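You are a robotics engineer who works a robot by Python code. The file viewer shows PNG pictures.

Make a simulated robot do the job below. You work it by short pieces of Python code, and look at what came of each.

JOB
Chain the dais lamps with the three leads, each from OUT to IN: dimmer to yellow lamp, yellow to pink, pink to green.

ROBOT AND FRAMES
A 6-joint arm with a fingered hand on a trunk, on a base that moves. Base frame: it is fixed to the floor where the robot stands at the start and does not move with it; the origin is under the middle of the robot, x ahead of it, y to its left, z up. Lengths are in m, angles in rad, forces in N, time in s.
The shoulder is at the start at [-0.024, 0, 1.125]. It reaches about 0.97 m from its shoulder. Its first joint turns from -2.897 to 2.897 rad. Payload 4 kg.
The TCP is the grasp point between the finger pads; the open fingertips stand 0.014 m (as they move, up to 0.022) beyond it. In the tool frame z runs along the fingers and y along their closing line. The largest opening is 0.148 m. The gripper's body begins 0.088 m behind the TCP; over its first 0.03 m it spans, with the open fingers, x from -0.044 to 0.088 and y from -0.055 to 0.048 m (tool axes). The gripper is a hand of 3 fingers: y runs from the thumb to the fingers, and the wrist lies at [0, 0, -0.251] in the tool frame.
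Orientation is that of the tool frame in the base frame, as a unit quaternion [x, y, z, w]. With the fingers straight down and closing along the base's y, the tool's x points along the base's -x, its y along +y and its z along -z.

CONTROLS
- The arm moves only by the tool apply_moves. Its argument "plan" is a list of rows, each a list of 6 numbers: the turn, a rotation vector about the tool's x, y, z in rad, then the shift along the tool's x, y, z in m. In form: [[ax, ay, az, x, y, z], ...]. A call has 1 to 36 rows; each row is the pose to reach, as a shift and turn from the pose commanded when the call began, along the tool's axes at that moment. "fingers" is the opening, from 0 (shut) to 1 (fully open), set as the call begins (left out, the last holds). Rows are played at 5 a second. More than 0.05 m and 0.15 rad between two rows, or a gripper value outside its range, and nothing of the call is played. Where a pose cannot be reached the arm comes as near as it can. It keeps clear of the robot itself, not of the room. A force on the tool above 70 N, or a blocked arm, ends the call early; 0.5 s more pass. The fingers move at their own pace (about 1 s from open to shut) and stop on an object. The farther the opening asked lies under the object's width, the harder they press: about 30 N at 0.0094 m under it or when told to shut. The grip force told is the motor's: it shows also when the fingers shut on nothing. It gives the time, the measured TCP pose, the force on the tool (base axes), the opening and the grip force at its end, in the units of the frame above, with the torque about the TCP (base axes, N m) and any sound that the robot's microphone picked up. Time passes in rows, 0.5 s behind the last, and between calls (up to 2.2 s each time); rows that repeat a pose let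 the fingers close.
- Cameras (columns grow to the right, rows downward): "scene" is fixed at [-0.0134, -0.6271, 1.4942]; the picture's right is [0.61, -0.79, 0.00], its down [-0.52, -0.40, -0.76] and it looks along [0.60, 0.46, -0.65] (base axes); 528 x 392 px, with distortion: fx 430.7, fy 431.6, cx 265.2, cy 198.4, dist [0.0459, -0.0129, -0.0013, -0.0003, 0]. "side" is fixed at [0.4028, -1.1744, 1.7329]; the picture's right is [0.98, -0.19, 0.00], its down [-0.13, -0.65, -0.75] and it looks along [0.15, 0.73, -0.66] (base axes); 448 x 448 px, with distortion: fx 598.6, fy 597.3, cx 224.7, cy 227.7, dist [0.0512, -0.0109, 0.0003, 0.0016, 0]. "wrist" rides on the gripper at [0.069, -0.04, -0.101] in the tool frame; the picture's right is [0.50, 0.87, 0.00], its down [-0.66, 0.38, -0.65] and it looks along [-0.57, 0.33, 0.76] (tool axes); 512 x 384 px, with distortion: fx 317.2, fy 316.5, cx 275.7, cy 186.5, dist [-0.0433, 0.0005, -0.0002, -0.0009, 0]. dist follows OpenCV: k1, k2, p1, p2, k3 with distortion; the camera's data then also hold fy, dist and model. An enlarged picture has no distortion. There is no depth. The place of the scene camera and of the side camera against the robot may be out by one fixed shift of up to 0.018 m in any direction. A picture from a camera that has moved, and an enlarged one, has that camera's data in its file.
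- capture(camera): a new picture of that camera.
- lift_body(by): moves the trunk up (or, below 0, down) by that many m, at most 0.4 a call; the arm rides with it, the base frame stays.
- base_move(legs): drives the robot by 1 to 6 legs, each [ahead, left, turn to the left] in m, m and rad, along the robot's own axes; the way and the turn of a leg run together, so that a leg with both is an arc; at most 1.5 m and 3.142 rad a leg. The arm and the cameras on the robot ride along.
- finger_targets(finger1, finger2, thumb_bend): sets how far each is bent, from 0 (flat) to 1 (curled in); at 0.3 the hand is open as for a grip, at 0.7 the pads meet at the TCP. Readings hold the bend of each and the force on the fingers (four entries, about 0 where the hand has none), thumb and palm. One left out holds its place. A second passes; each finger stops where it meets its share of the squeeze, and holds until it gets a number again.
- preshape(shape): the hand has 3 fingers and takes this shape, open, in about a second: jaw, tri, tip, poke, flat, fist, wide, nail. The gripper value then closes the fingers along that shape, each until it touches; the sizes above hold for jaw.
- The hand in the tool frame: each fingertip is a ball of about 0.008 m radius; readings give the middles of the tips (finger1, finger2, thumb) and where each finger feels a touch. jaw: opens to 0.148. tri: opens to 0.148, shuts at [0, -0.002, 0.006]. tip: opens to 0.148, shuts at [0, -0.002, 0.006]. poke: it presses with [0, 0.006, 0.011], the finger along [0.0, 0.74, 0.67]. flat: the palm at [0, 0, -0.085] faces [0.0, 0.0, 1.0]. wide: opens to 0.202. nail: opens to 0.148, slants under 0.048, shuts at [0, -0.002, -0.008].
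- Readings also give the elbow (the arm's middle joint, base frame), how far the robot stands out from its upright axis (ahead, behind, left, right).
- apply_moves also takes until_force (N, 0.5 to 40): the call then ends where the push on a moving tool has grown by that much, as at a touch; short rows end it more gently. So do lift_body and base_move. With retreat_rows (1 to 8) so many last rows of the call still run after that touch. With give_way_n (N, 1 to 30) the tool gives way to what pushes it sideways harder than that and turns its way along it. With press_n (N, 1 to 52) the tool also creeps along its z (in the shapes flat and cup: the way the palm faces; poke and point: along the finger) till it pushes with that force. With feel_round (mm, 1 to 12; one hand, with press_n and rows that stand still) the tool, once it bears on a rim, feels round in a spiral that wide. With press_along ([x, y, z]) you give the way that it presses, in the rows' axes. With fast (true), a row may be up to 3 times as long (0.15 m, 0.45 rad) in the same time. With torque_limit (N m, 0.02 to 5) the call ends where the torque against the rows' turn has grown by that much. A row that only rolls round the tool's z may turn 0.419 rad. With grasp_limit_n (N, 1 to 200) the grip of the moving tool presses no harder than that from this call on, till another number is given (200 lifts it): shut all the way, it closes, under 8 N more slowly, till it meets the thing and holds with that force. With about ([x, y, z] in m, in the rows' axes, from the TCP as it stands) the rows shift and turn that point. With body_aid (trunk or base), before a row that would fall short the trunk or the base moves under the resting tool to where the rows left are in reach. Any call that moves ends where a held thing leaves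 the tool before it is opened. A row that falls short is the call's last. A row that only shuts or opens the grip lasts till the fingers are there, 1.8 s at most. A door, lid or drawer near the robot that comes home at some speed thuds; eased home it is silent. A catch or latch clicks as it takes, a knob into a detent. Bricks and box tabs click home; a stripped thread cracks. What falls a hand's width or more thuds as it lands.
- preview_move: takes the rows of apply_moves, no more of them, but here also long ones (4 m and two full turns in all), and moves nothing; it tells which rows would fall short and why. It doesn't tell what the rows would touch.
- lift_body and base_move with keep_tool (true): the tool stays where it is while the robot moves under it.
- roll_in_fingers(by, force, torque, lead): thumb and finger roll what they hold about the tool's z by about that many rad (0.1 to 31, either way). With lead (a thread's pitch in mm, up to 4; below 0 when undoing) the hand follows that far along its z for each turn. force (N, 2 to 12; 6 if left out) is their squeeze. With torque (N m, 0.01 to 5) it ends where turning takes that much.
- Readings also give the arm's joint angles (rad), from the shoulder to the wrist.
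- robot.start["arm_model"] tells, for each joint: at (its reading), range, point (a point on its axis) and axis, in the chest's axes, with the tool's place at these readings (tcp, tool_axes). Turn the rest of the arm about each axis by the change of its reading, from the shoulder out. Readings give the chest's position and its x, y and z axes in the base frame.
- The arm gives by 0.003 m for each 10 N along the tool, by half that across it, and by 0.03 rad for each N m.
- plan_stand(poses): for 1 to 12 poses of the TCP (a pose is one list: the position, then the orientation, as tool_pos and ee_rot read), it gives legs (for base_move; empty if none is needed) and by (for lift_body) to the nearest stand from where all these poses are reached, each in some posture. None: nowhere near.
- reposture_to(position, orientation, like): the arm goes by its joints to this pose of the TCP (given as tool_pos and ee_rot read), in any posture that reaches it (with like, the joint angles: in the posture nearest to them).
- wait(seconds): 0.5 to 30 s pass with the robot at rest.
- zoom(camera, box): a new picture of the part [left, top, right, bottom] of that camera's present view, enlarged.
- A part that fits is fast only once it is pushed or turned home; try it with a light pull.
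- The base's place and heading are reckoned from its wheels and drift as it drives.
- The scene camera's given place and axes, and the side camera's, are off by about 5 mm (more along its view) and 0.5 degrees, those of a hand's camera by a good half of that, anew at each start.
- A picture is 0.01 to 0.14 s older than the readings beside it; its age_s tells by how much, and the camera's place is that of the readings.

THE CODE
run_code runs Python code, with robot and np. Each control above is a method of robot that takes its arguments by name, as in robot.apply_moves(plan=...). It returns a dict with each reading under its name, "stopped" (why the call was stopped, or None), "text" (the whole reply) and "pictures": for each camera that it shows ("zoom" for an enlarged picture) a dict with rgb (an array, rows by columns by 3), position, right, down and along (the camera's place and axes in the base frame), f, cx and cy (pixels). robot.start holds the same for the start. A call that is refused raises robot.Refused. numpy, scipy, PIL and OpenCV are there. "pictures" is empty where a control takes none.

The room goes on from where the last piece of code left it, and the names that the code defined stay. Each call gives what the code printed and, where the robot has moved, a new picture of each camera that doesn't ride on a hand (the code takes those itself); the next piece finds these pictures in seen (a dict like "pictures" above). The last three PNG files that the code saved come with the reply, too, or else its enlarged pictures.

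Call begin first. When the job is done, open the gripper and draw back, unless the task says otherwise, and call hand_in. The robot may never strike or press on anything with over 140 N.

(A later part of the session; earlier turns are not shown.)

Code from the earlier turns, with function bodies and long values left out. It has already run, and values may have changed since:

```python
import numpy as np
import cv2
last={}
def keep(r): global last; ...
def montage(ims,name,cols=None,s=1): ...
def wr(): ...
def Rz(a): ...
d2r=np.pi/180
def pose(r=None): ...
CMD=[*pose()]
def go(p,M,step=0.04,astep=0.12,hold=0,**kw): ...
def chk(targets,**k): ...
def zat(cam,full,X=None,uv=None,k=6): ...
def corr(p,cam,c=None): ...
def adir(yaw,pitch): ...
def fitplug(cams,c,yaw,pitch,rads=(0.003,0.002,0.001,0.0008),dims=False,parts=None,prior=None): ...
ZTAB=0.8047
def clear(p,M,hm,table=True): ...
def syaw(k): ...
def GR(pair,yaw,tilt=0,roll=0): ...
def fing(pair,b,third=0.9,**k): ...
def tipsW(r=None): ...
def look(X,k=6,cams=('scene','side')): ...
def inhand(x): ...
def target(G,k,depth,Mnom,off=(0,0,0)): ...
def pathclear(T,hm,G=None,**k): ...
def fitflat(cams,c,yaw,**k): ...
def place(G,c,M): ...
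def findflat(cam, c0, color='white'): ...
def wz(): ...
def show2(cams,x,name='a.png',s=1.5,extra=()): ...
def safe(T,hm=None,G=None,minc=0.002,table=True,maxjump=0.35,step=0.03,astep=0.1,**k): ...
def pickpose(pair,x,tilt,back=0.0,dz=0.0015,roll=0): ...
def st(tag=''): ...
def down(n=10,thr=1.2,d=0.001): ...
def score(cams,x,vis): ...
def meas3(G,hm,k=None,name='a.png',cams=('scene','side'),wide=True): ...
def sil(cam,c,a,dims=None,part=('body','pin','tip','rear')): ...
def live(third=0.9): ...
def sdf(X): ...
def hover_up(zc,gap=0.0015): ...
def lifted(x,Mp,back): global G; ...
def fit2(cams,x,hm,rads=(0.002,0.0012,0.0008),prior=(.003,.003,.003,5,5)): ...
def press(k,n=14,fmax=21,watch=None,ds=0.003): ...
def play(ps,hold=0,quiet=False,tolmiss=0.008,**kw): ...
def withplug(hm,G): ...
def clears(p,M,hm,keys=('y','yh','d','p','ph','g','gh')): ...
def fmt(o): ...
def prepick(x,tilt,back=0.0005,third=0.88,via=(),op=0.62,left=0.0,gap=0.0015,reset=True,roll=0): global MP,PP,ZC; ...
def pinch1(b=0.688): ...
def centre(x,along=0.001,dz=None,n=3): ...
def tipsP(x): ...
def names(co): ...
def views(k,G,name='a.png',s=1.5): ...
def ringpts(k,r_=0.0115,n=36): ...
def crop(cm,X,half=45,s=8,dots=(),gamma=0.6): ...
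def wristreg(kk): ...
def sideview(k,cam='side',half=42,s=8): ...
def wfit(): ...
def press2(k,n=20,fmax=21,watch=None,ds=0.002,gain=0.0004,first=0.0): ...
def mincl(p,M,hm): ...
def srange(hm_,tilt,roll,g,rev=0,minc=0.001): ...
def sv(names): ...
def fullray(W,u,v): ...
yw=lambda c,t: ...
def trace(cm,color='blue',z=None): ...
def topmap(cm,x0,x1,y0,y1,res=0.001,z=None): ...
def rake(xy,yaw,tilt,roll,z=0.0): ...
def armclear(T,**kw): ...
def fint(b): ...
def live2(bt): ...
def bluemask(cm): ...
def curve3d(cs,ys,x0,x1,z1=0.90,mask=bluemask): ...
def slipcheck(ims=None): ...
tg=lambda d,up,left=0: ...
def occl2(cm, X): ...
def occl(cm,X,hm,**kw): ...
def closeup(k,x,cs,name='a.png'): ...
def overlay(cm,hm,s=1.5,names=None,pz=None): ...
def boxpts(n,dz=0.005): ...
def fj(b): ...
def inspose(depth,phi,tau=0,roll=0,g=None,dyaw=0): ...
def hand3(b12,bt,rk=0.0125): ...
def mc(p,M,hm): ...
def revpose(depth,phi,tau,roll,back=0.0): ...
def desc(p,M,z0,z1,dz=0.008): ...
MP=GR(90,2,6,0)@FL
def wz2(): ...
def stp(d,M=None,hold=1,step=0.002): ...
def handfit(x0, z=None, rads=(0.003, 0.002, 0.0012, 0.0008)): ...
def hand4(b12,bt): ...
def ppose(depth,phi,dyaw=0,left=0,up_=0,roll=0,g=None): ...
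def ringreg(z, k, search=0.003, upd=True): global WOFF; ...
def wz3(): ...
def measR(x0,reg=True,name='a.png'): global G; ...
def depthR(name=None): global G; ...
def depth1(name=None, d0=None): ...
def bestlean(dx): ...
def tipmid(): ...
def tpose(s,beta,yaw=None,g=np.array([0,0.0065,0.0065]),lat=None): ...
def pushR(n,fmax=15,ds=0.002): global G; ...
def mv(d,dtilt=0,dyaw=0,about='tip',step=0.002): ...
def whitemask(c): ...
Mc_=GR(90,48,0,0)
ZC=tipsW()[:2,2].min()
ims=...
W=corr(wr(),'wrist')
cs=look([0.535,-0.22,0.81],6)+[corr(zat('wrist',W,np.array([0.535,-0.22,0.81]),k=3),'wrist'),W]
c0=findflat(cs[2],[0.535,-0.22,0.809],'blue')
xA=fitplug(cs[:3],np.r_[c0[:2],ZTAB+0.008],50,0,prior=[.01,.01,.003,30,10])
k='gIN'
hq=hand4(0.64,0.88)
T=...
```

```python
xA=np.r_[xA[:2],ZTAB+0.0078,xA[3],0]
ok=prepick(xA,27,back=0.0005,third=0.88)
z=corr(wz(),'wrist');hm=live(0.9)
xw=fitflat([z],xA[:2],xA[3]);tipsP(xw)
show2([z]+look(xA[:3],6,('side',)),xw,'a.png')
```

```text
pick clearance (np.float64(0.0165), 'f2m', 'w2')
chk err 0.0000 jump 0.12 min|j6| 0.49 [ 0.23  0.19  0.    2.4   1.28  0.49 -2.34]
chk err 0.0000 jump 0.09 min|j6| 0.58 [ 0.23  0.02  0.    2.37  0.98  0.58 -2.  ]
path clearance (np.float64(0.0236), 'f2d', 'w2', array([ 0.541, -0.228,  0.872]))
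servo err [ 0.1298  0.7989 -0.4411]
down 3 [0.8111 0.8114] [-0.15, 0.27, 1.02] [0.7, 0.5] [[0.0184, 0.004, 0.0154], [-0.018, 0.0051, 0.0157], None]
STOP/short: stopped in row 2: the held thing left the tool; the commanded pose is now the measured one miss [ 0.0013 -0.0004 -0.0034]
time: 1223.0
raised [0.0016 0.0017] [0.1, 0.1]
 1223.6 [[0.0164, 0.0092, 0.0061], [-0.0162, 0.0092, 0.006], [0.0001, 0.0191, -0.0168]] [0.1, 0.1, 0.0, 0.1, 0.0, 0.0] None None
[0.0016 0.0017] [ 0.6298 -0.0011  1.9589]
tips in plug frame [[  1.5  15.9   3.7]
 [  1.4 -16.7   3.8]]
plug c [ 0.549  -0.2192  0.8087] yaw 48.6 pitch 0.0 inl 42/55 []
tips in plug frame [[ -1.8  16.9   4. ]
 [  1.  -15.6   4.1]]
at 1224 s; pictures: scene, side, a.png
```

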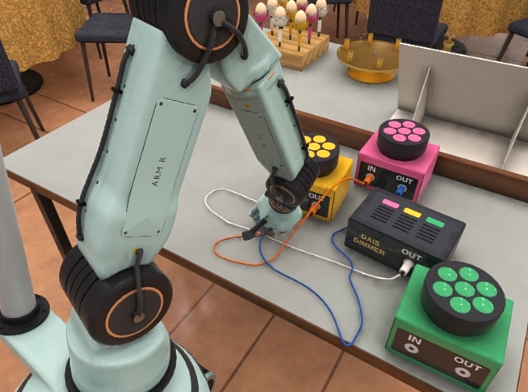

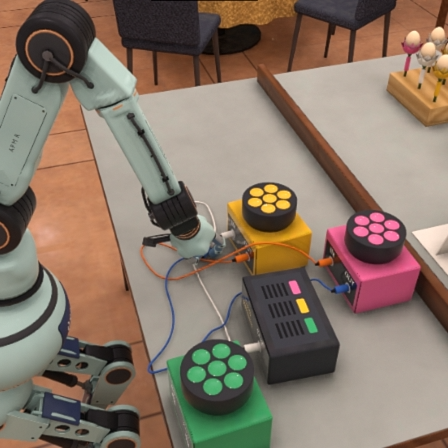

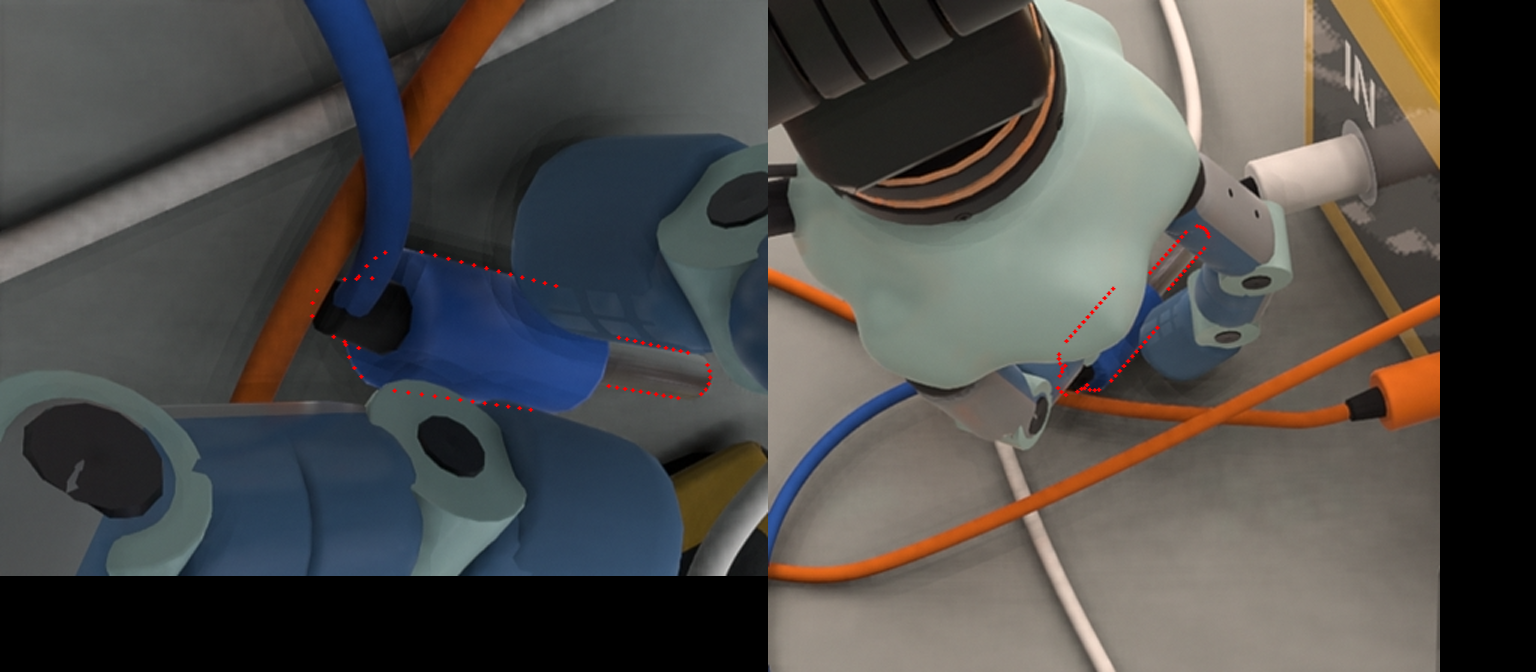

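```python
for i in range(3):
    zz=tipsW()[:2,2].min()-ZC
    if zz<0.0011: break
    go(CMD[0]+[0,0,-0.0006],CMD[1],hold=3,quiet=True)
print(tipsW()[:2,2]-ZC,last['finger forces']);tipsP(xA)
pinch1(0.690)
z0=corr(wz(),'wrist')
go(CMD[0]+[0,0,0.009],CMD[1],step=0.002,hold=2,quiet=True);st('lift')
t=np.array(last['touch'][:2]) if last.get('touch') and None not in last['touch'][:2] else None
if t is not None:
    tp=np.array(last['fingertips'][:2]);a0=MP.T@adir(xA[3],0);n0=np.array([0,-a0[2],a0[1]]);print('contact offset mm (out +)',((t-tp)@n0*1000).round(1))
    d=t[0]-t[1];d/=np.linalg.norm(d);a1=a0-d*(a0@d);G=(t.mean(0),a1/np.linalg.norm(a1));print(G)
    hm=live(0.9);x,cs=meas3(G,hm,None,wide=False,cams=('side',));print(inhand(x));tipsP(x)
```

```text
[-0.0002 -0.0001] [0.1, 0.1, 0.0, 0.0, 0.0, 0.1]
tips in plug frame [[  2.   18.    1.9]
 [  1.9 -14.6   2. ]]
pinch 1228.3 [[0.0138, 0.0061, 0.0093], [-0.0113, 0.0059, 0.0086], [-0.0001, 0.0193, -0.0182]] [17.0, 9.6, 0.0, 0.1, 0.1, 0.1] [[0.0113, 0.0042, 0.0124], [-0.0061, 0.0044, 0.0101], None] None
[1.51, 0.79, 9.65]
lift 1229.7 [[0.0122, 0.0, 0.0081], [-0.0125, 0.0082, 0.0072], [-0.001, 0.0198, -0.0203]] [7.1, 6.9, 0.0, 0.0, 0.0, 0.1] [[0.0073, 0.0013, 0.009], [-0.0076, 0.005, 0.0078], None] None
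contact offset mm (out +) [0.2 2. ]
(array([-0.0001,  0.0032,  0.0084]), array([0.1757, 0.8619, 0.4756]))
plug [  0.5481  -0.2277   0.812   46.9536 -20.4629] woff [0.  0.2] inl 39/51 [23, 28]
(array([-0.0049, -0.0002,  0.009 ]), array([-0.1119,  0.667 ,  0.7366]))
tips in plug frame [[-2.5 17.   0.1]
 [ 5.1 -6.8  7.8]]
at 1230 s; pictures: scene, side, a.png
```

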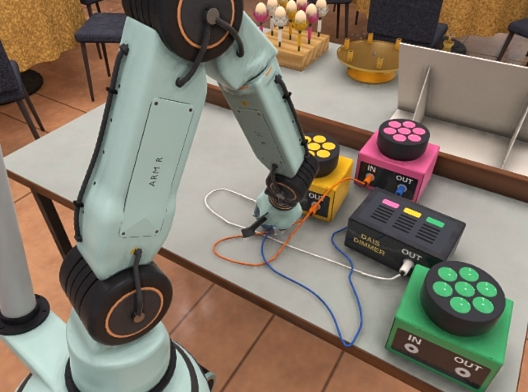

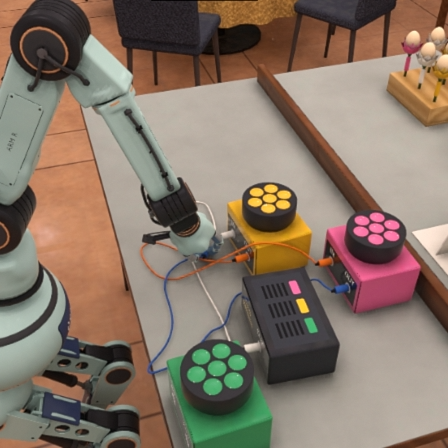

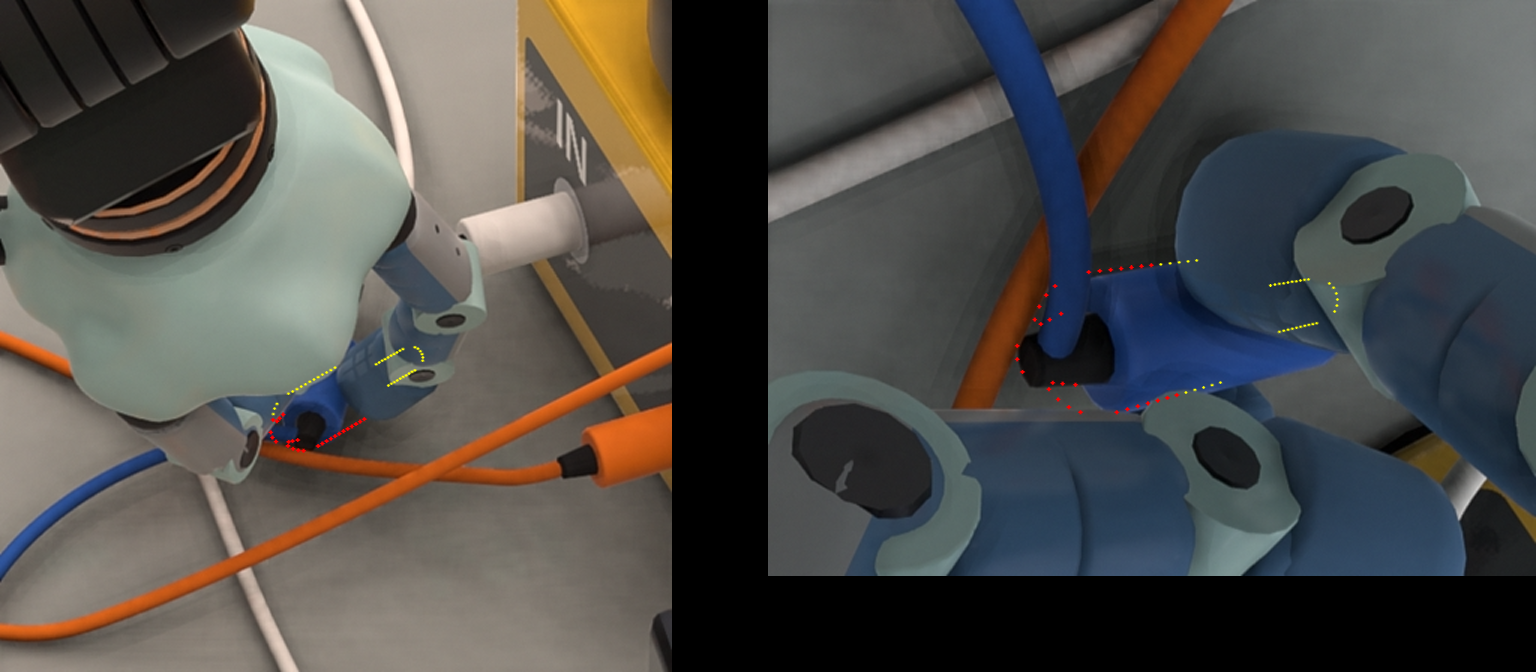

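```python
go(CMD[0]+[0,0,-0.005],CMD[1],step=0.003,hold=1,quiet=True);st()
fing(90,0.63,None);CMD[:]=pose()
go(CMD[0]+[0,0,0.04]-adir(54,0)*0.01,CMD[1],step=0.006,hold=2,quiet=True);st()
W=corr(wr(),'wrist');z=corr(zat('wrist',W,xA[:3],k=2.5),'wrist');cs=look(xA[:3],6,('side',))+[z]
c0=findflat(z,xA[:3],'blue');print(c0)
best=max(((lambda xx:(score(cs,xx,[np.ones(len(sil(c,xx[:3],adir(*xx[3:5]))[0]),bool) for c in cs]),xx))(fitplug(cs,np.r_[c0[:2],ZTAB+0.008],y_,0,prior=[.01,.01,.003,30,10])) for y_ in (55,65,75,85)),key=lambda a:a[0]);xA=best[1];print(xA)
show2(cs,xA,'a.png')
```

```text
STOP/short: stopped in row 3: the held thing left the tool; the commanded pose is now the measured one miss [-0.0021  0.0013  0.0019]
time: 1230.9
 1230.9 [[0.0102, -0.0013, 0.0083], [-0.0135, -0.0003, 0.0069], [-0.0004, 0.0196, -0.0231]] [7.7, 7.7, 0.1, 0.0, 0.0, 0.1] [[0.0049, -0.0015, 0.0092], [-0.0094, -0.001, 0.009], None] stopped in row 3: the held thing left the tool; the commanded pose is now the measured one
 1234.6 [[0.0176, 0.0103, 0.0062], [-0.0185, 0.0113, 0.0059], [0.0005, 0.0199, -0.017]] [0.1, 0.0, 0.0, 0.0, 0.0, 0.1] None None
[ 0.548  -0.2141  0.8092]
plug c [ 0.5469 -0.216   0.8086] yaw 53.6 pitch 0.4 inl 91/103 []
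plug c [ 0.5471 -0.2146  0.8089] yaw 63.9 pitch 5.7 inl 45/91 []
plug c [ 0.5491 -0.2097  0.811 ] yaw 74.6 pitch 9.4 inl 38/78 []
plug c [ 0.5471 -0.2196  0.8139] yaw 84.3 pitch -4.3 inl 24/49 []
[ 0.5469 -0.216   0.8086 53.5905  0.4435]
at 1235 s; pictures: scene, side, a.png
```

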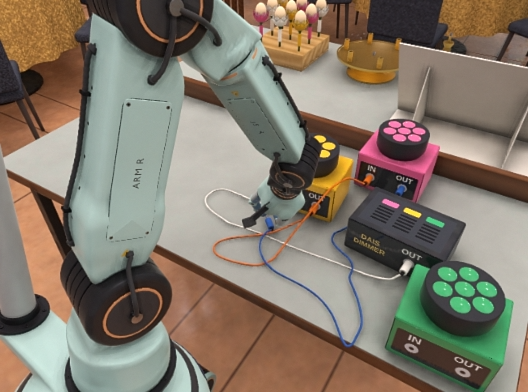

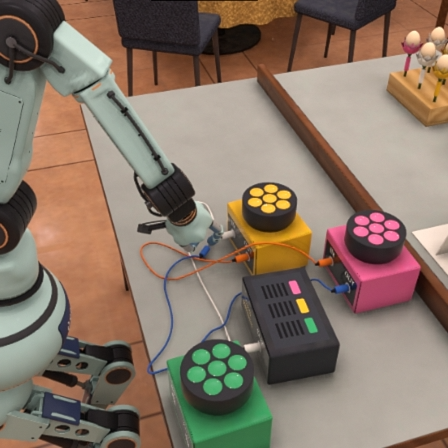

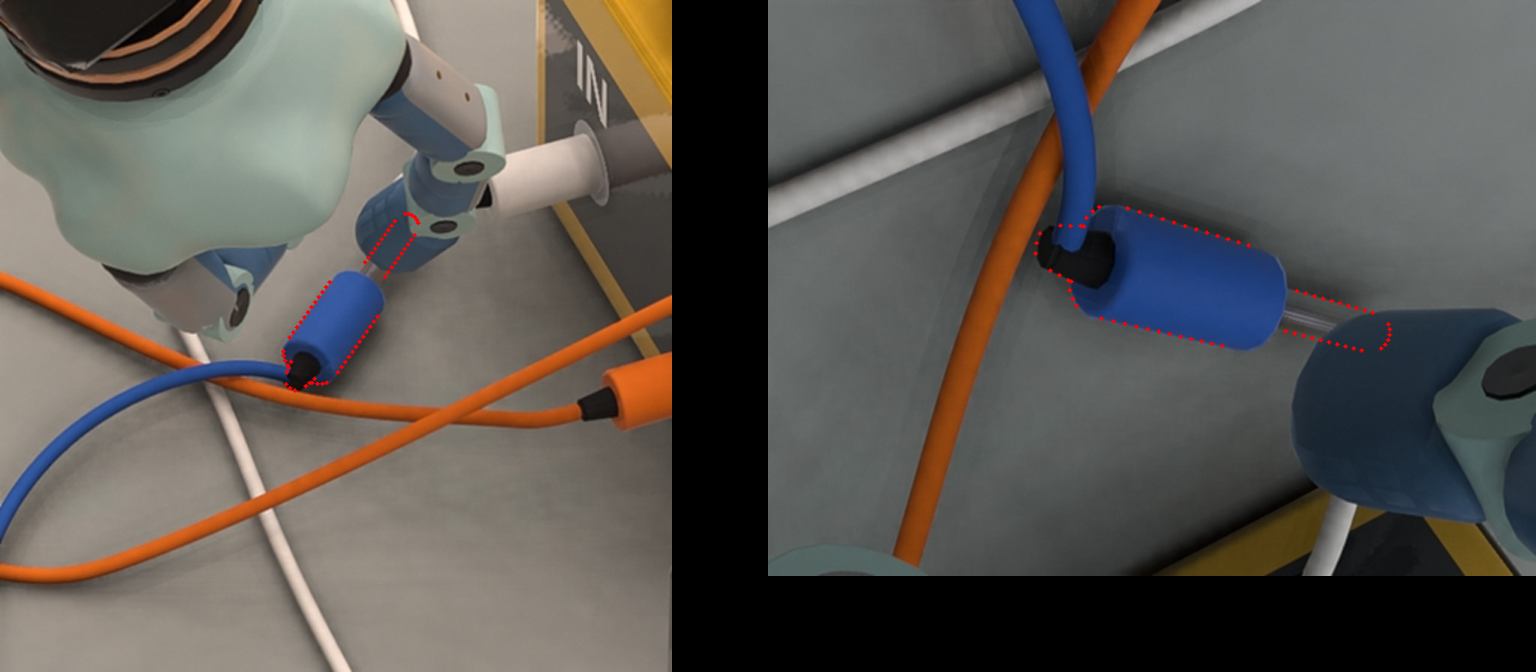

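```python
xA=np.r_[xA[:2],ZTAB+0.0075,xA[3],0]
ok=prepick(xA,23,back=0.0005,third=0.89,gap=0.0012)
centre(xA,along=0.0015)
print(tipsW()[:2,2]-ZC)
z=corr(wz(),'wrist');xw=fitplug([z],np.r_[xA[:2],ZC-0.001],xA[3],0,prior=[.01,.01,.0001,1,0.1]);tipsP(xw)
show2([z],xw,'a.png')
```

```text
pick clearance (np.float64(0.0113), 'f2m', 'w2')
chk err 0.0000 jump 0.16 min|j6| 0.43 [ 0.17  0.17  0.    2.38  1.11  0.43 -2.13]
chk err 0.0000 jump 0.16 min|j6| 0.55 [ 0.18  0.01  0.    2.35  0.82  0.55 -1.8 ]
path clearance (np.float64(0.0204), 'f2d', 'w2', array([ 0.539, -0.229,  0.866]))
servo err [ 0.0172  0.7447 -0.1925]
down 4 [0.8112 0.8119] [0.07, 0.33, 1.53] [1.4, 0.0] [[0.0166, 0.0044, 0.0152], None, None]
raised [0.0022 0.0014] [0.0, 0.0]
 1249.8 [[0.0167, 0.0093, 0.0056], [-0.017, 0.011, 0.0072], [0.0005, 0.0206, -0.0187]] [0.0, 0.0, 0.0, 0.0, 0.1, 0.1] None None
[0.0022 0.0014] [0.4172 1.0447 2.6075]
tips in plug frame [[  2.1  17.    4.7]
 [  4.3 -16.7   3.9]]
tips in plug frame [[ -0.1  17.2   3.2]
 [  2.  -16.5   2.4]] [0.1, 0.1]
[ 0.0007 -0.0001]
plug c [ 0.5436 -0.2182  0.8102] yaw 53.1 pitch -0.0 inl 39/52 []
tips in plug frame [[  3.4  15.8   1.7]
 [  5.8 -17.9   0.9]]
at 1252 s; pictures: scene, side, a.png
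```

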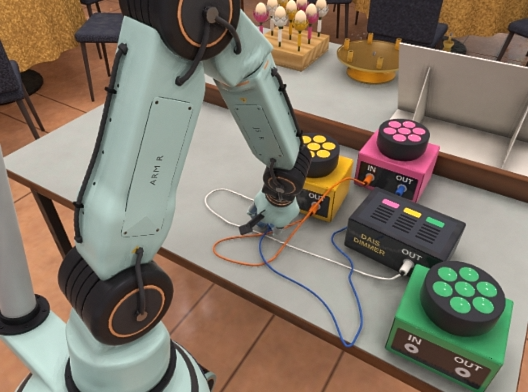

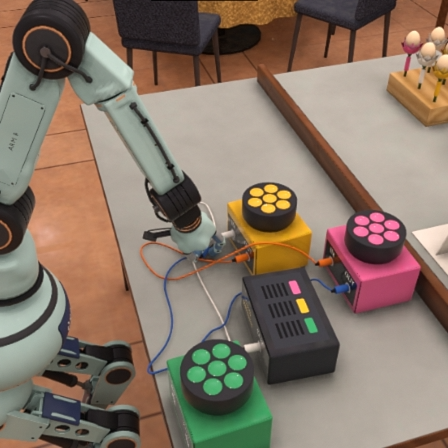

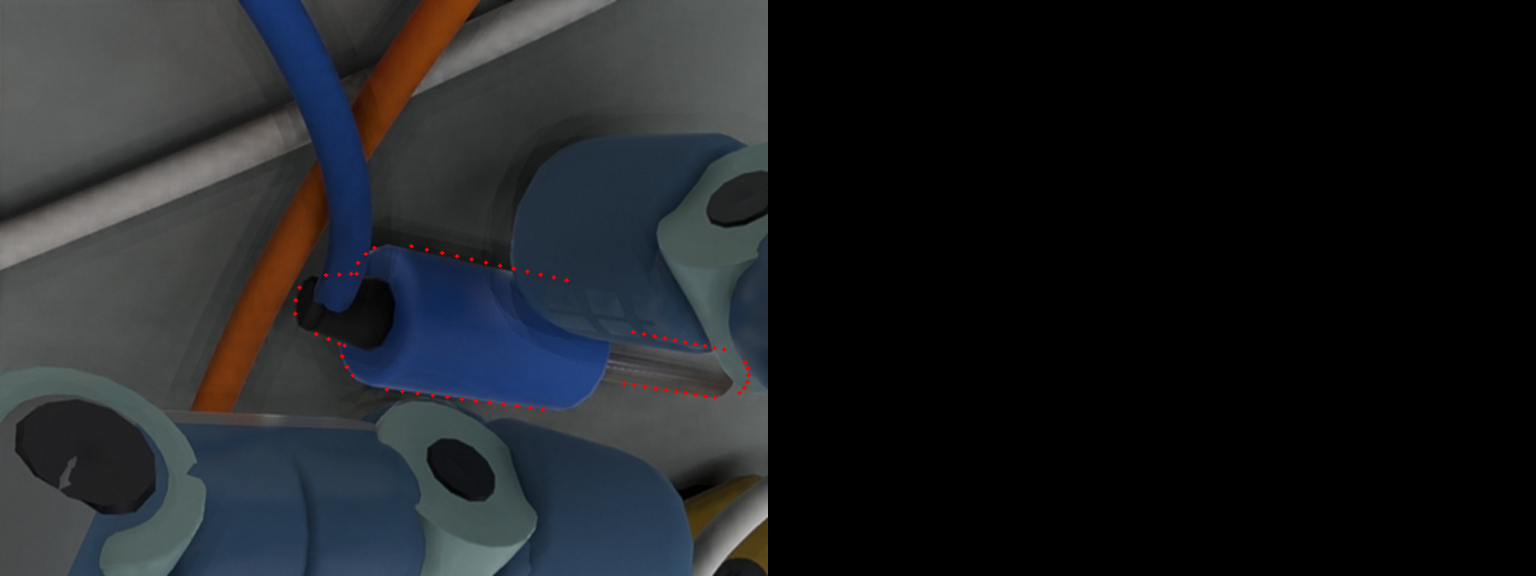

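```python
go(CMD[0]+[0,0,0.001],CMD[1],hold=3,quiet=True);print(tipsW()[:2,2]-ZC)
fing(90,0.675,None);keep(robot.wait(seconds=1));st('light');print(last['mean force'])
ims=[wz()]
if min(last['finger forces'][:2])>4:
    go(CMD[0]+[0,0,0.004],CMD[1],step=0.002,hold=2,quiet=True);st('up4');print(last.get('mean force'));ims.append(wz())
    if min(last['finger forces'][:2])>4:
        pinch1(0.690);ims.append(wz())
        go(CMD[0]+[0,0,0.005],CMD[1],step=0.002,hold=2,quiet=True);st('up9');print(last.get('mean force'));ims.append(wz())
montage([cv2.resize(c['rgb'],None,fx=1.5,fy=1.5,interpolation=cv2.INTER_CUBIC) for c in ims],'a.png',2)
```

```text
[0.0026 0.0018]
light 1254.8 [[0.0117, 0.0065, 0.0058], [-0.0123, 0.0065, 0.0061], [0.0005, 0.0206, -0.0187]] [4.7, 5.4, 0.0, 0.0, 0.1, 0.1] [[0.0073, 0.0046, 0.0081], [-0.0072, 0.0052, 0.0077], None] None
[0.85, 0.44, 0.8]
up4 1255.8 [[0.0117, 0.0065, 0.0058], [-0.0123, 0.0065, 0.0061], [0.0005, 0.0206, -0.0187]] [4.5, 4.6, 0.0, 0.1, 0.0, 0.1] [[0.0067, 0.0045, 0.0076], [-0.0072, 0.0051, 0.0079], None] None
[0.16, -0.01, -0.38]
pinch 1258.3 [[0.0117, 0.0063, 0.0097], [-0.0111, 0.0061, 0.0089], [0.0005, 0.0206, -0.0187]] [8.6, 9.0, 0.1, 0.0, 0.1, 0.0] [[0.0067, 0.0039, 0.0122], [-0.006, 0.0051, 0.0111], None] None
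[0.12, 0.07, 2.13]
STOP/short: stopped in row 5: the held thing left the tool; the commanded pose is now the measured one miss [ 0.0004 -0.0005  0.0014]
time: 1259.5
up9 1259.5 [[0.0093, 0.0048, 0.0065], [-0.0089, 0.0038, 0.006], [0.0006, 0.0199, -0.0218]] [0.0, 0.0, 0.0, 0.0, 0.0, 0.0] None stopped in row 5: the held thing left the tool; the commanded pose is now the measured one
[0.03, 0.14, 2.02]
at 1259 s; pictures: scene, side, a.png
```

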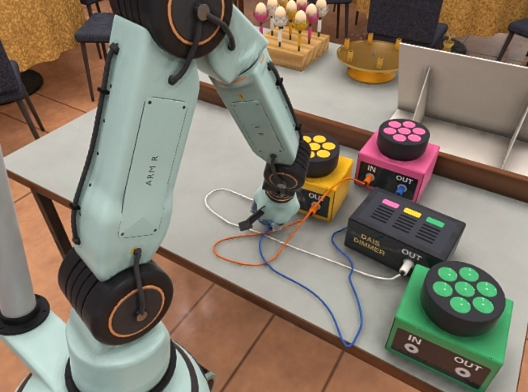

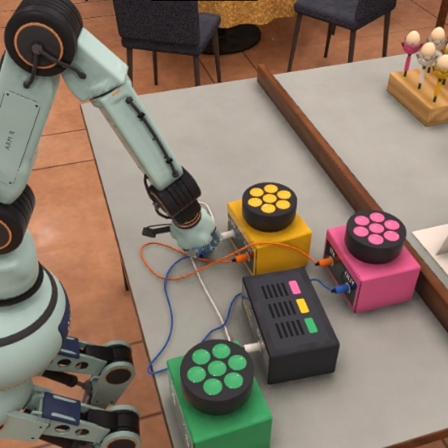

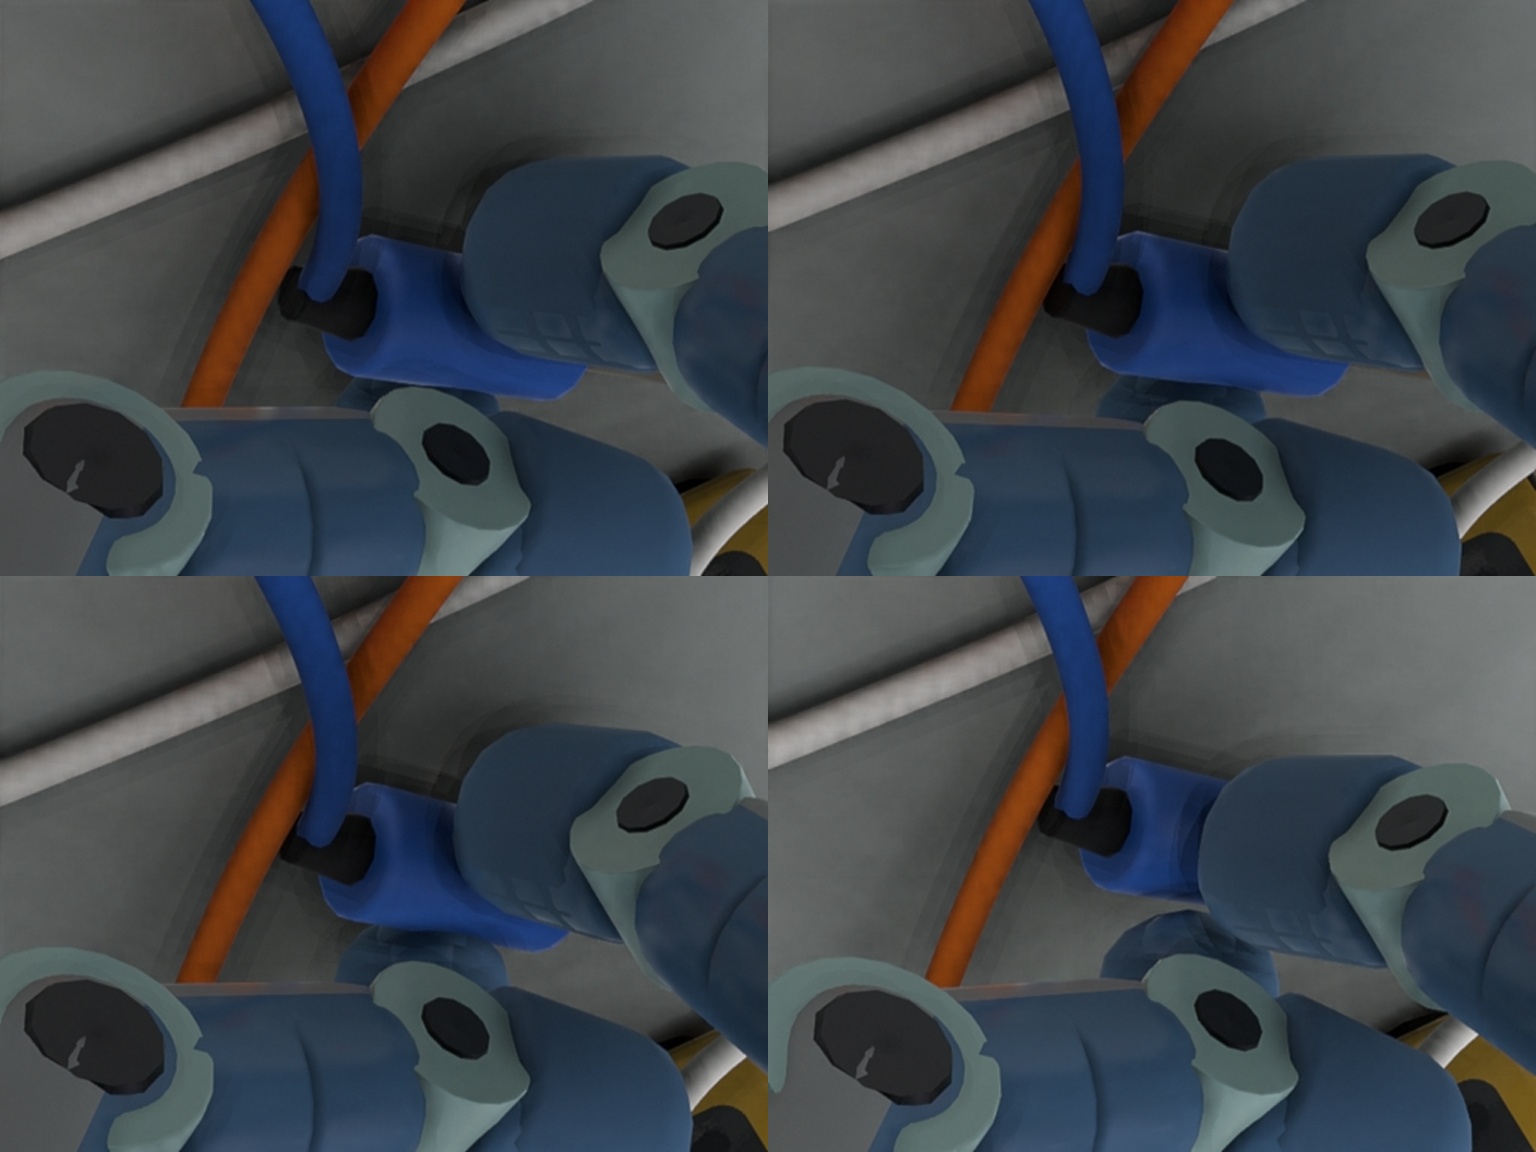

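```python
def refit(xA):
    fing(90,0.63,None);CMD[:]=pose()
    go(CMD[0]+[0,0,0.035]-adir(xA[3],0)*0.01,CMD[1],step=0.006,hold=2,quiet=True)
    W=corr(wr(),'wrist');z=corr(zat('wrist',W,xA[:3],k=2.5),'wrist');cs=look(xA[:3],6,('side',))+[z]
    c0=findflat(z,xA[:3],'blue')
    best=max(((lambda xx:(score(cs,xx,[np.ones(len(sil(c,xx[:3],adir(*xx[3:5]))[0]),bool) for c in cs]),xx))(fitplug(cs,np.r_[c0[:2],ZTAB+0.008],xA[3]+y_,0,prior=[.01,.01,.003,30,10])) for y_ in (-8,0,8)),key=lambda a:a[0])
    show2(cs,best[1],'b.png');print(best[1]);return best[1]
def offs():
    if not last.get('touch') or None in last['touch'][:2]: return None
    t=np.array(last['touch'][:2]);tp=np.array(last['fingertips'][:2]);a0=MP.T@adir(xA[3],0);n0=np.array([0,-a0[2],a0[1]]);return ((t-tp)@n0*1000).round(1)
xA=refit(xA)
xA=np.r_[xA[:2],ZTAB+0.0075,xA[3],0]
ok=prepick(xA,23,back=0.0005,third=0.89,gap=0.001)
centre(xA,along=0.0015)
down(n=5,thr=0.5,d=0.0007);tipsP(xA);print(tipsW()[:2,2]-ZC)
fing(90,0.675,None);keep(robot.wait(seconds=1));st('light');print(last['mean force'],offs())
ims=[wz()]
if min(last['finger forces'][:2])>4:
    go(CMD[0]+[0,0,0.007],CMD[1],step=0.002,hold=2,quiet=True);keep(robot.wait(seconds=1));st('up');print(last.get('mean force'),offs());ims.append(wz())
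montage([cv2.resize(c['rgb'],None,fx=1.5,fy=1.5,interpolation=cv2.INTER_CUBIC) for c in ims],'a.png',2)
```

```text
plug c [ 0.5467 -0.2165  0.8095] yaw 53.3 pitch -0.4 inl 86/106 []
plug c [ 0.5468 -0.2165  0.8095] yaw 53.3 pitch -0.3 inl 88/106 []
plug c [ 0.5468 -0.2165  0.8095] yaw 53.3 pitch -0.4 inl 91/105 []
[ 0.5467 -0.2165  0.8095 53.3162 -0.4071]
pick clearance (np.float64(0.0119), 'f2m', 'w2')
chk err 0.0000 jump 0.13 min|j6| 0.43 [ 0.17  0.17  0.    2.38  1.12  0.43 -2.13]
chk err 0.0000 jump 0.09 min|j6| 0.55 [ 0.18  0.01  0.    2.35  0.82  0.55 -1.8 ]
path clearance (np.float64(0.0212), 'f2d', 'w2', array([ 0.537, -0.229,  0.866]))
servo err [ 0.1813  0.4366 -0.2925]
down 4 [0.8102 0.8106] [-0.16, 0.12, 3.12] [1.5, 2.7] [[0.0186, 0.0047, 0.0152], [-0.0167, 0.0052, 0.0145], None]
STOP/short: stopped in row 3: the held thing left the tool; the commanded pose is now the measured one miss [0.0003 0.0012 0.0006]
time: 1276.7
raised [0.0034 0.0017] [0.0, 0.0]
 1277.4 [[0.0156, 0.01, 0.0047], [-0.0176, 0.01, 0.0064], [0.0005, 0.02, -0.0189]] [0.0, 0.0, 0.0, 0.0, 0.1, 0.0] None None
[0.0034 0.0017] [0.4813 0.1366 1.6075]
tips in plug frame [[  1.7  15.3   4.8]
 [  2.4 -17.9   3.1]]
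tips in plug frame [[  0.9  16.3   4.3]
 [  1.7 -16.9   2.6]] [0.0, 0.0]
down 2 [0.8101 0.8093] [0.65, 0.02, 1.25] [0.2, 0.6] [None, [-0.0167, 0.0044, 0.0139], None]
tips in plug frame [[  0.3  16.    1.4]
 [  0.2 -15.7   0.6]]
[-0.0001 -0.0009]
light 1283.2 [[0.013, 0.0069, 0.0061], [-0.0126, 0.0081, 0.0041], [-0.0003, 0.0205, -0.0202]] [6.1, 5.7, 0.0, 0.0, 0.1, 0.0] [[0.0067, 0.0064, 0.0059], [-0.0085, 0.0067, 0.0059], None] None
[-0.14, 0.08, 0.39] [0.  2.2]
up 1285.4 [[0.013, 0.0069, 0.0061], [-0.0126, 0.0081, 0.0041], [0.0005, 0.0203, -0.0203]] [5.9, 5.7, 0.0, 0.1, 0.0, 0.0] [[0.0077, 0.007, 0.0069], [-0.008, 0.0065, 0.0064], None] None
[0.15, 0.04, -0.18] [0.7 2.7]
at 1285 s; pictures: scene, side, b.png, a.png
```

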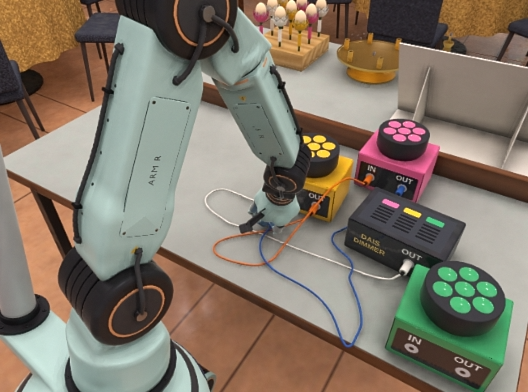

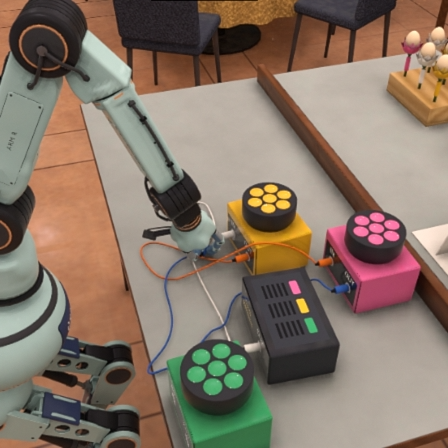

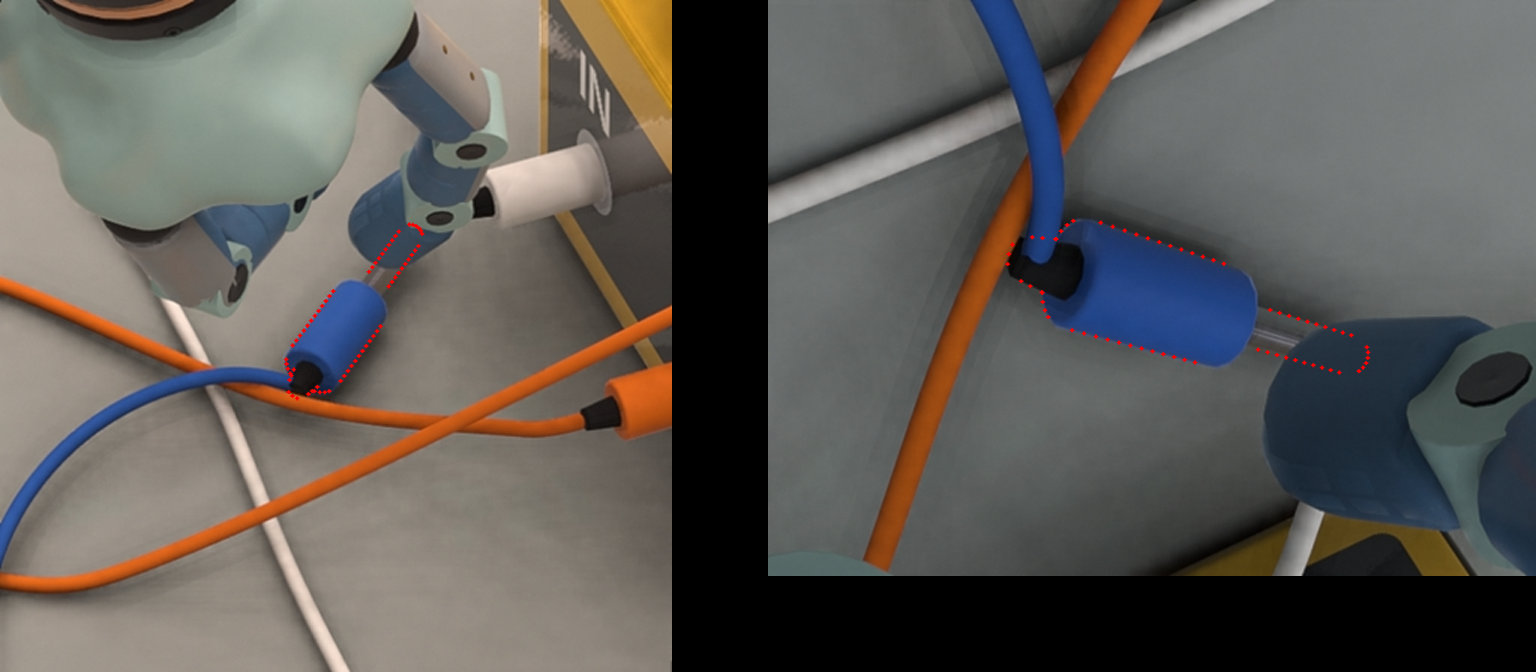

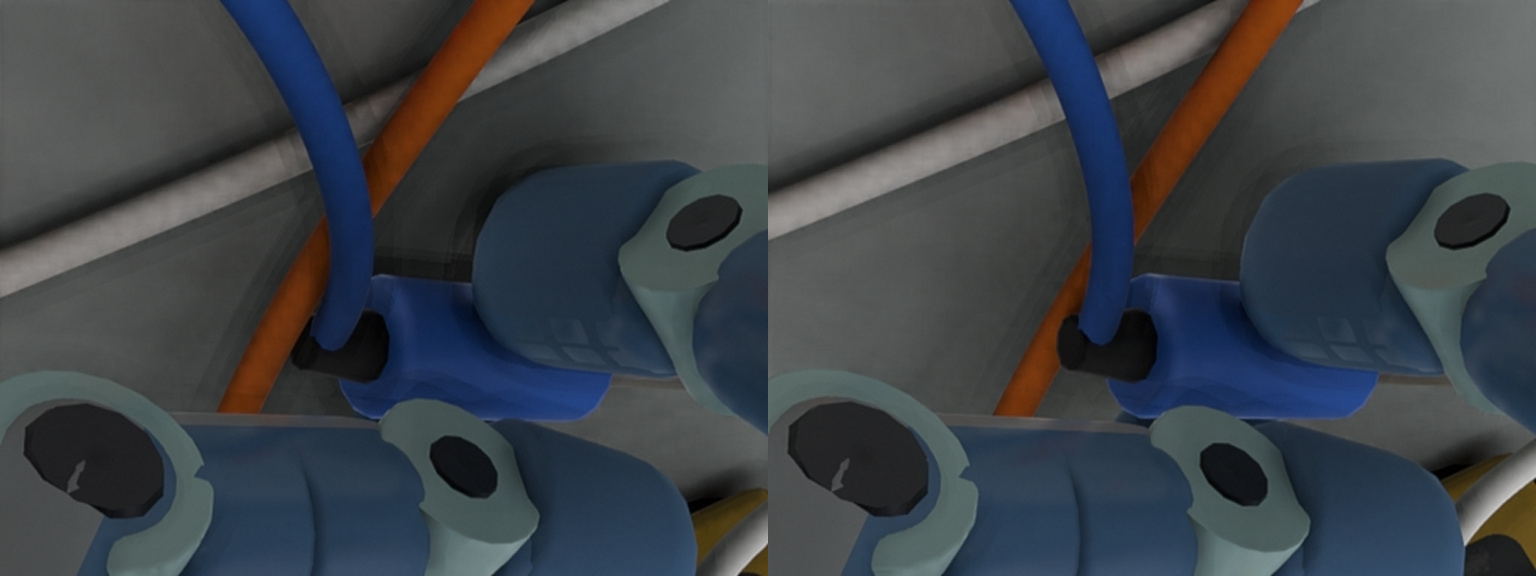

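```python
G=(np.array([0,0.0068,0.0075]),MP.T@adir(xA[3]+3,0))
def carry(T,step=0.005,astep=0.03,fmin=4):
    for p_,M_ in T:
        r=go(p_,M_,step=step,astep=astep,hold=1,quiet=True);print(pose()[0].round(3),r['finger forces'][:2],r['fingertips'][:2],r.get('touch'),r['stopped'])
        if r['stopped'] or min(r['finger forces'][:2])<fmin: return False
    return True
a_=adir(54,0);p0,M0=CMD[0].copy(),CMD[1].copy()
T=[(p0-a_*0.012+[0,0,0.003],M0),(p0-a_*0.025+[0,0,0.016],M0)]
for xy,yw_,hz in (((0.495,-0.26),48,0.036),((0.47,-0.31),38,0.034),((0.465,-0.37),26,0.026),((0.465,-0.40),20,0.018)):
    M_=Rz((yw_-56)*d2r)@M0;T.append(place(G,np.r_[xy,ZTAB+hz],M_))
chk(T,step=0.005,astep=0.03);pathclear(T,hand4(0.667,0.89),table=False)
ok=carry(T)
montage([cv2.resize(c['rgb'],None,fx=1.5,fy=1.5,interpolation=cv2.INTER_CUBIC) for c in look([0.46,-0.38,0.81],2.5)+[wz(),wr()]],'a.png',2)
```

```text
chk err 0.0067 jump 0.02 min|j6| 0.45 [ 0.74  0.09  0.    2.55  1.32  0.49 -2.25]
path clearance (np.float64(0.0168), 'f2m', 'w2', array([ 0.538, -0.227,  0.819]))
[ 0.532 -0.236  0.822] [5.8, 5.8] [[0.013, 0.0069, 0.0061], [-0.0126, 0.0081, 0.0041]] [[0.0067, 0.007, 0.0056], [-0.0078, 0.008, 0.0057], None] None
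[ 0.525 -0.245  0.835] [5.8, 5.7] [[0.013, 0.0069, 0.0061], [-0.0126, 0.0081, 0.0041]] [[0.0074, 0.0074, 0.0059], [-0.0083, 0.0074, 0.0064], None] None
[ 0.488 -0.266  0.841] [5.7, 5.6] [[0.013, 0.0069, 0.0061], [-0.0126, 0.0081, 0.0041]] [[0.0071, 0.0075, 0.0064], [-0.0078, 0.0075, 0.0069], None] None
STOP/short: None miss [0.0123 0.018  0.0014]
time: 1291.4
[ 0.475 -0.297  0.841] [5.8, 5.7] [[0.013, 0.0069, 0.0061], [-0.0126, 0.0081, 0.0041]] [[0.0074, 0.0067, 0.0066], [-0.0081, 0.0068, 0.0061], None] None
STOP/short: None miss [0.009  0.0272 0.003 ]
time: 1294.1
[ 0.466 -0.346  0.834] [5.7, 5.6] [[0.013, 0.0069, 0.0061], [-0.0126, 0.0081, 0.0041]] [[0.0066, 0.007, 0.0064], [-0.0077, 0.007, 0.0053], None] None
[ 0.458 -0.402  0.825] [5.8, 5.6] [[0.013, 0.0069, 0.0061], [-0.0126, 0.0081, 0.0041]] [[0.007, 0.0069, 0.0059], [-0.0063, 0.0062, 0.0064], None] None
at 1297 s; pictures: scene, side, a.png
```

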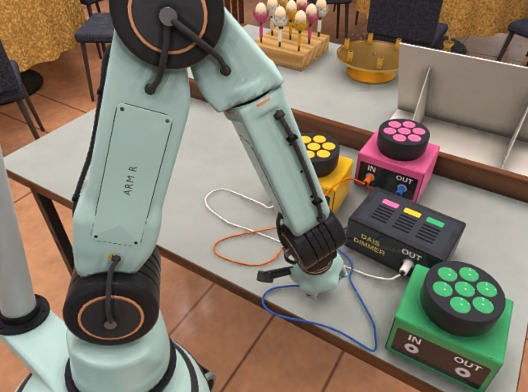

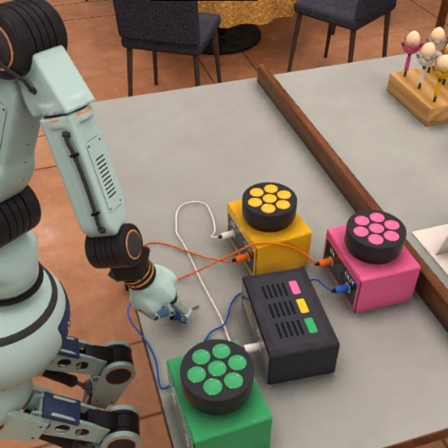

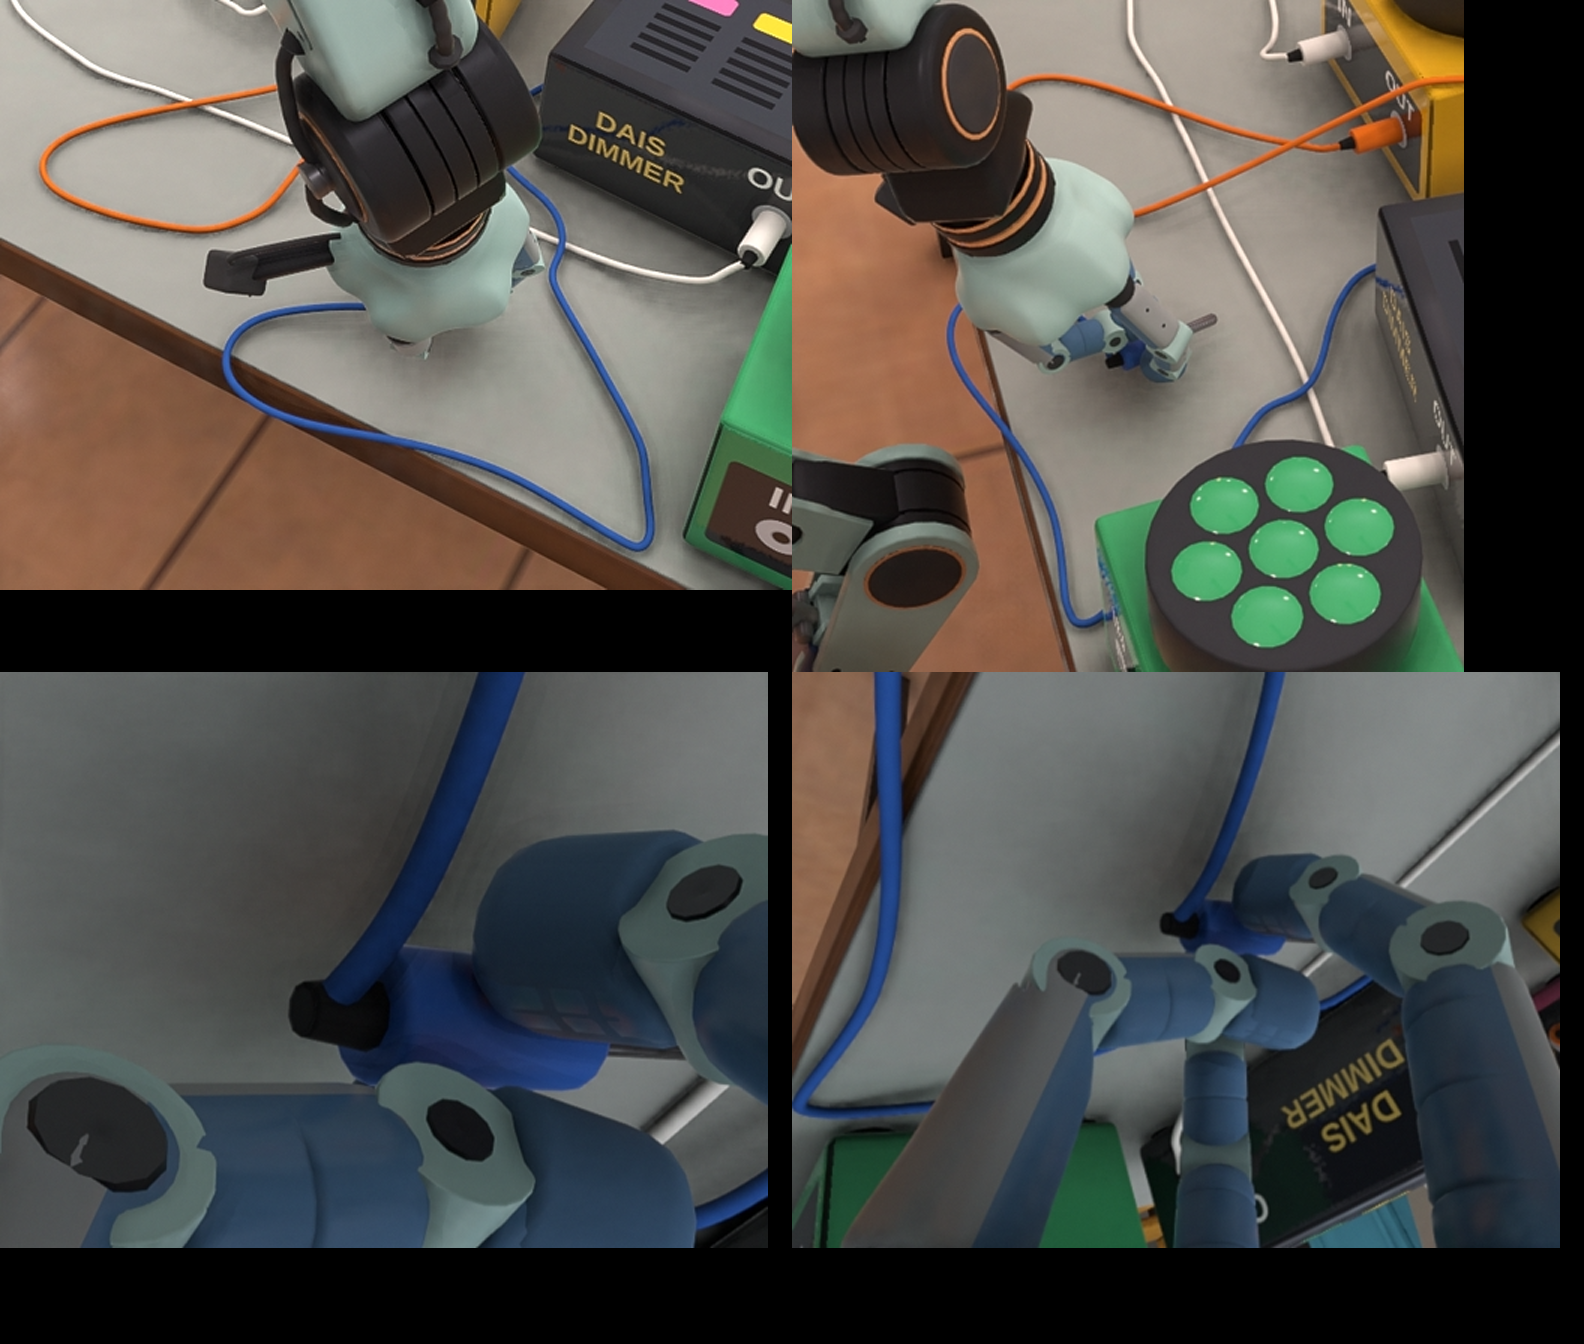

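```python
def offs():
    if not last.get('touch') or None in last['touch'][:2]: return None
    t=np.array(last['touch'][:2]);tp=np.array(last['fingertips'][:2]);a0=G[1];n0=np.array([0,-a0[2],a0[1]]);return ((t-tp)@n0*1000).round(1)
go(CMD[0]+[0,0,-0.003],CMD[1],step=0.002,hold=1,quiet=True)
ims=[wz()]
fing(90,0.684,None);keep(robot.wait(seconds=1));st('sq');print(offs(),last['mean force']);ims.append(wz())
for i in range(2):
    keep(robot.wait(seconds=4));st();print(offs(),last['mean force']);ims.append(wz())
montage([cv2.resize(c['rgb'],None,fx=1.5,fy=1.5,interpolation=cv2.INTER_CUBIC) for c in ims],'a.png',2)
```

```text
sq 1299.9 [[0.0117, 0.0067, 0.0052], [-0.0119, 0.0042, 0.0083], [-0.0003, 0.0198, -0.0194]] [6.1, 5.7, 0.1, 0.0, 0.0, 0.0] [[0.0061, 0.0064, 0.0092], [-0.0063, 0.0039, 0.0092], None] None
[3.8 0.9] [0.19, 0.11, -0.47]
 1303.9 [[0.0141, 0.0069, 0.0052], [-0.0084, 0.0059, 0.006], [0.0002, 0.0205, -0.019]] [6.8, 6.4, 0.0, 0.0, 0.0, 0.1] [[0.0102, 0.0067, 0.0094], [-0.0034, 0.0057, 0.009], None] None
[3.9 2.8] [0.01, 0.11, -0.19]
 1307.9 [[0.0141, 0.0069, 0.0052], [-0.0084, 0.0059, 0.006], [0.0002, 0.0205, -0.019]] [6.8, 6.3, 0.0, 0.0, 0.0, 0.0] [[0.0098, 0.0074, 0.0092], [-0.0025, 0.0048, 0.0092], None] None
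[3.5 3.4] [0.0, 0.01, -0.13]
at 1308 s; pictures: scene, side, a.png
```

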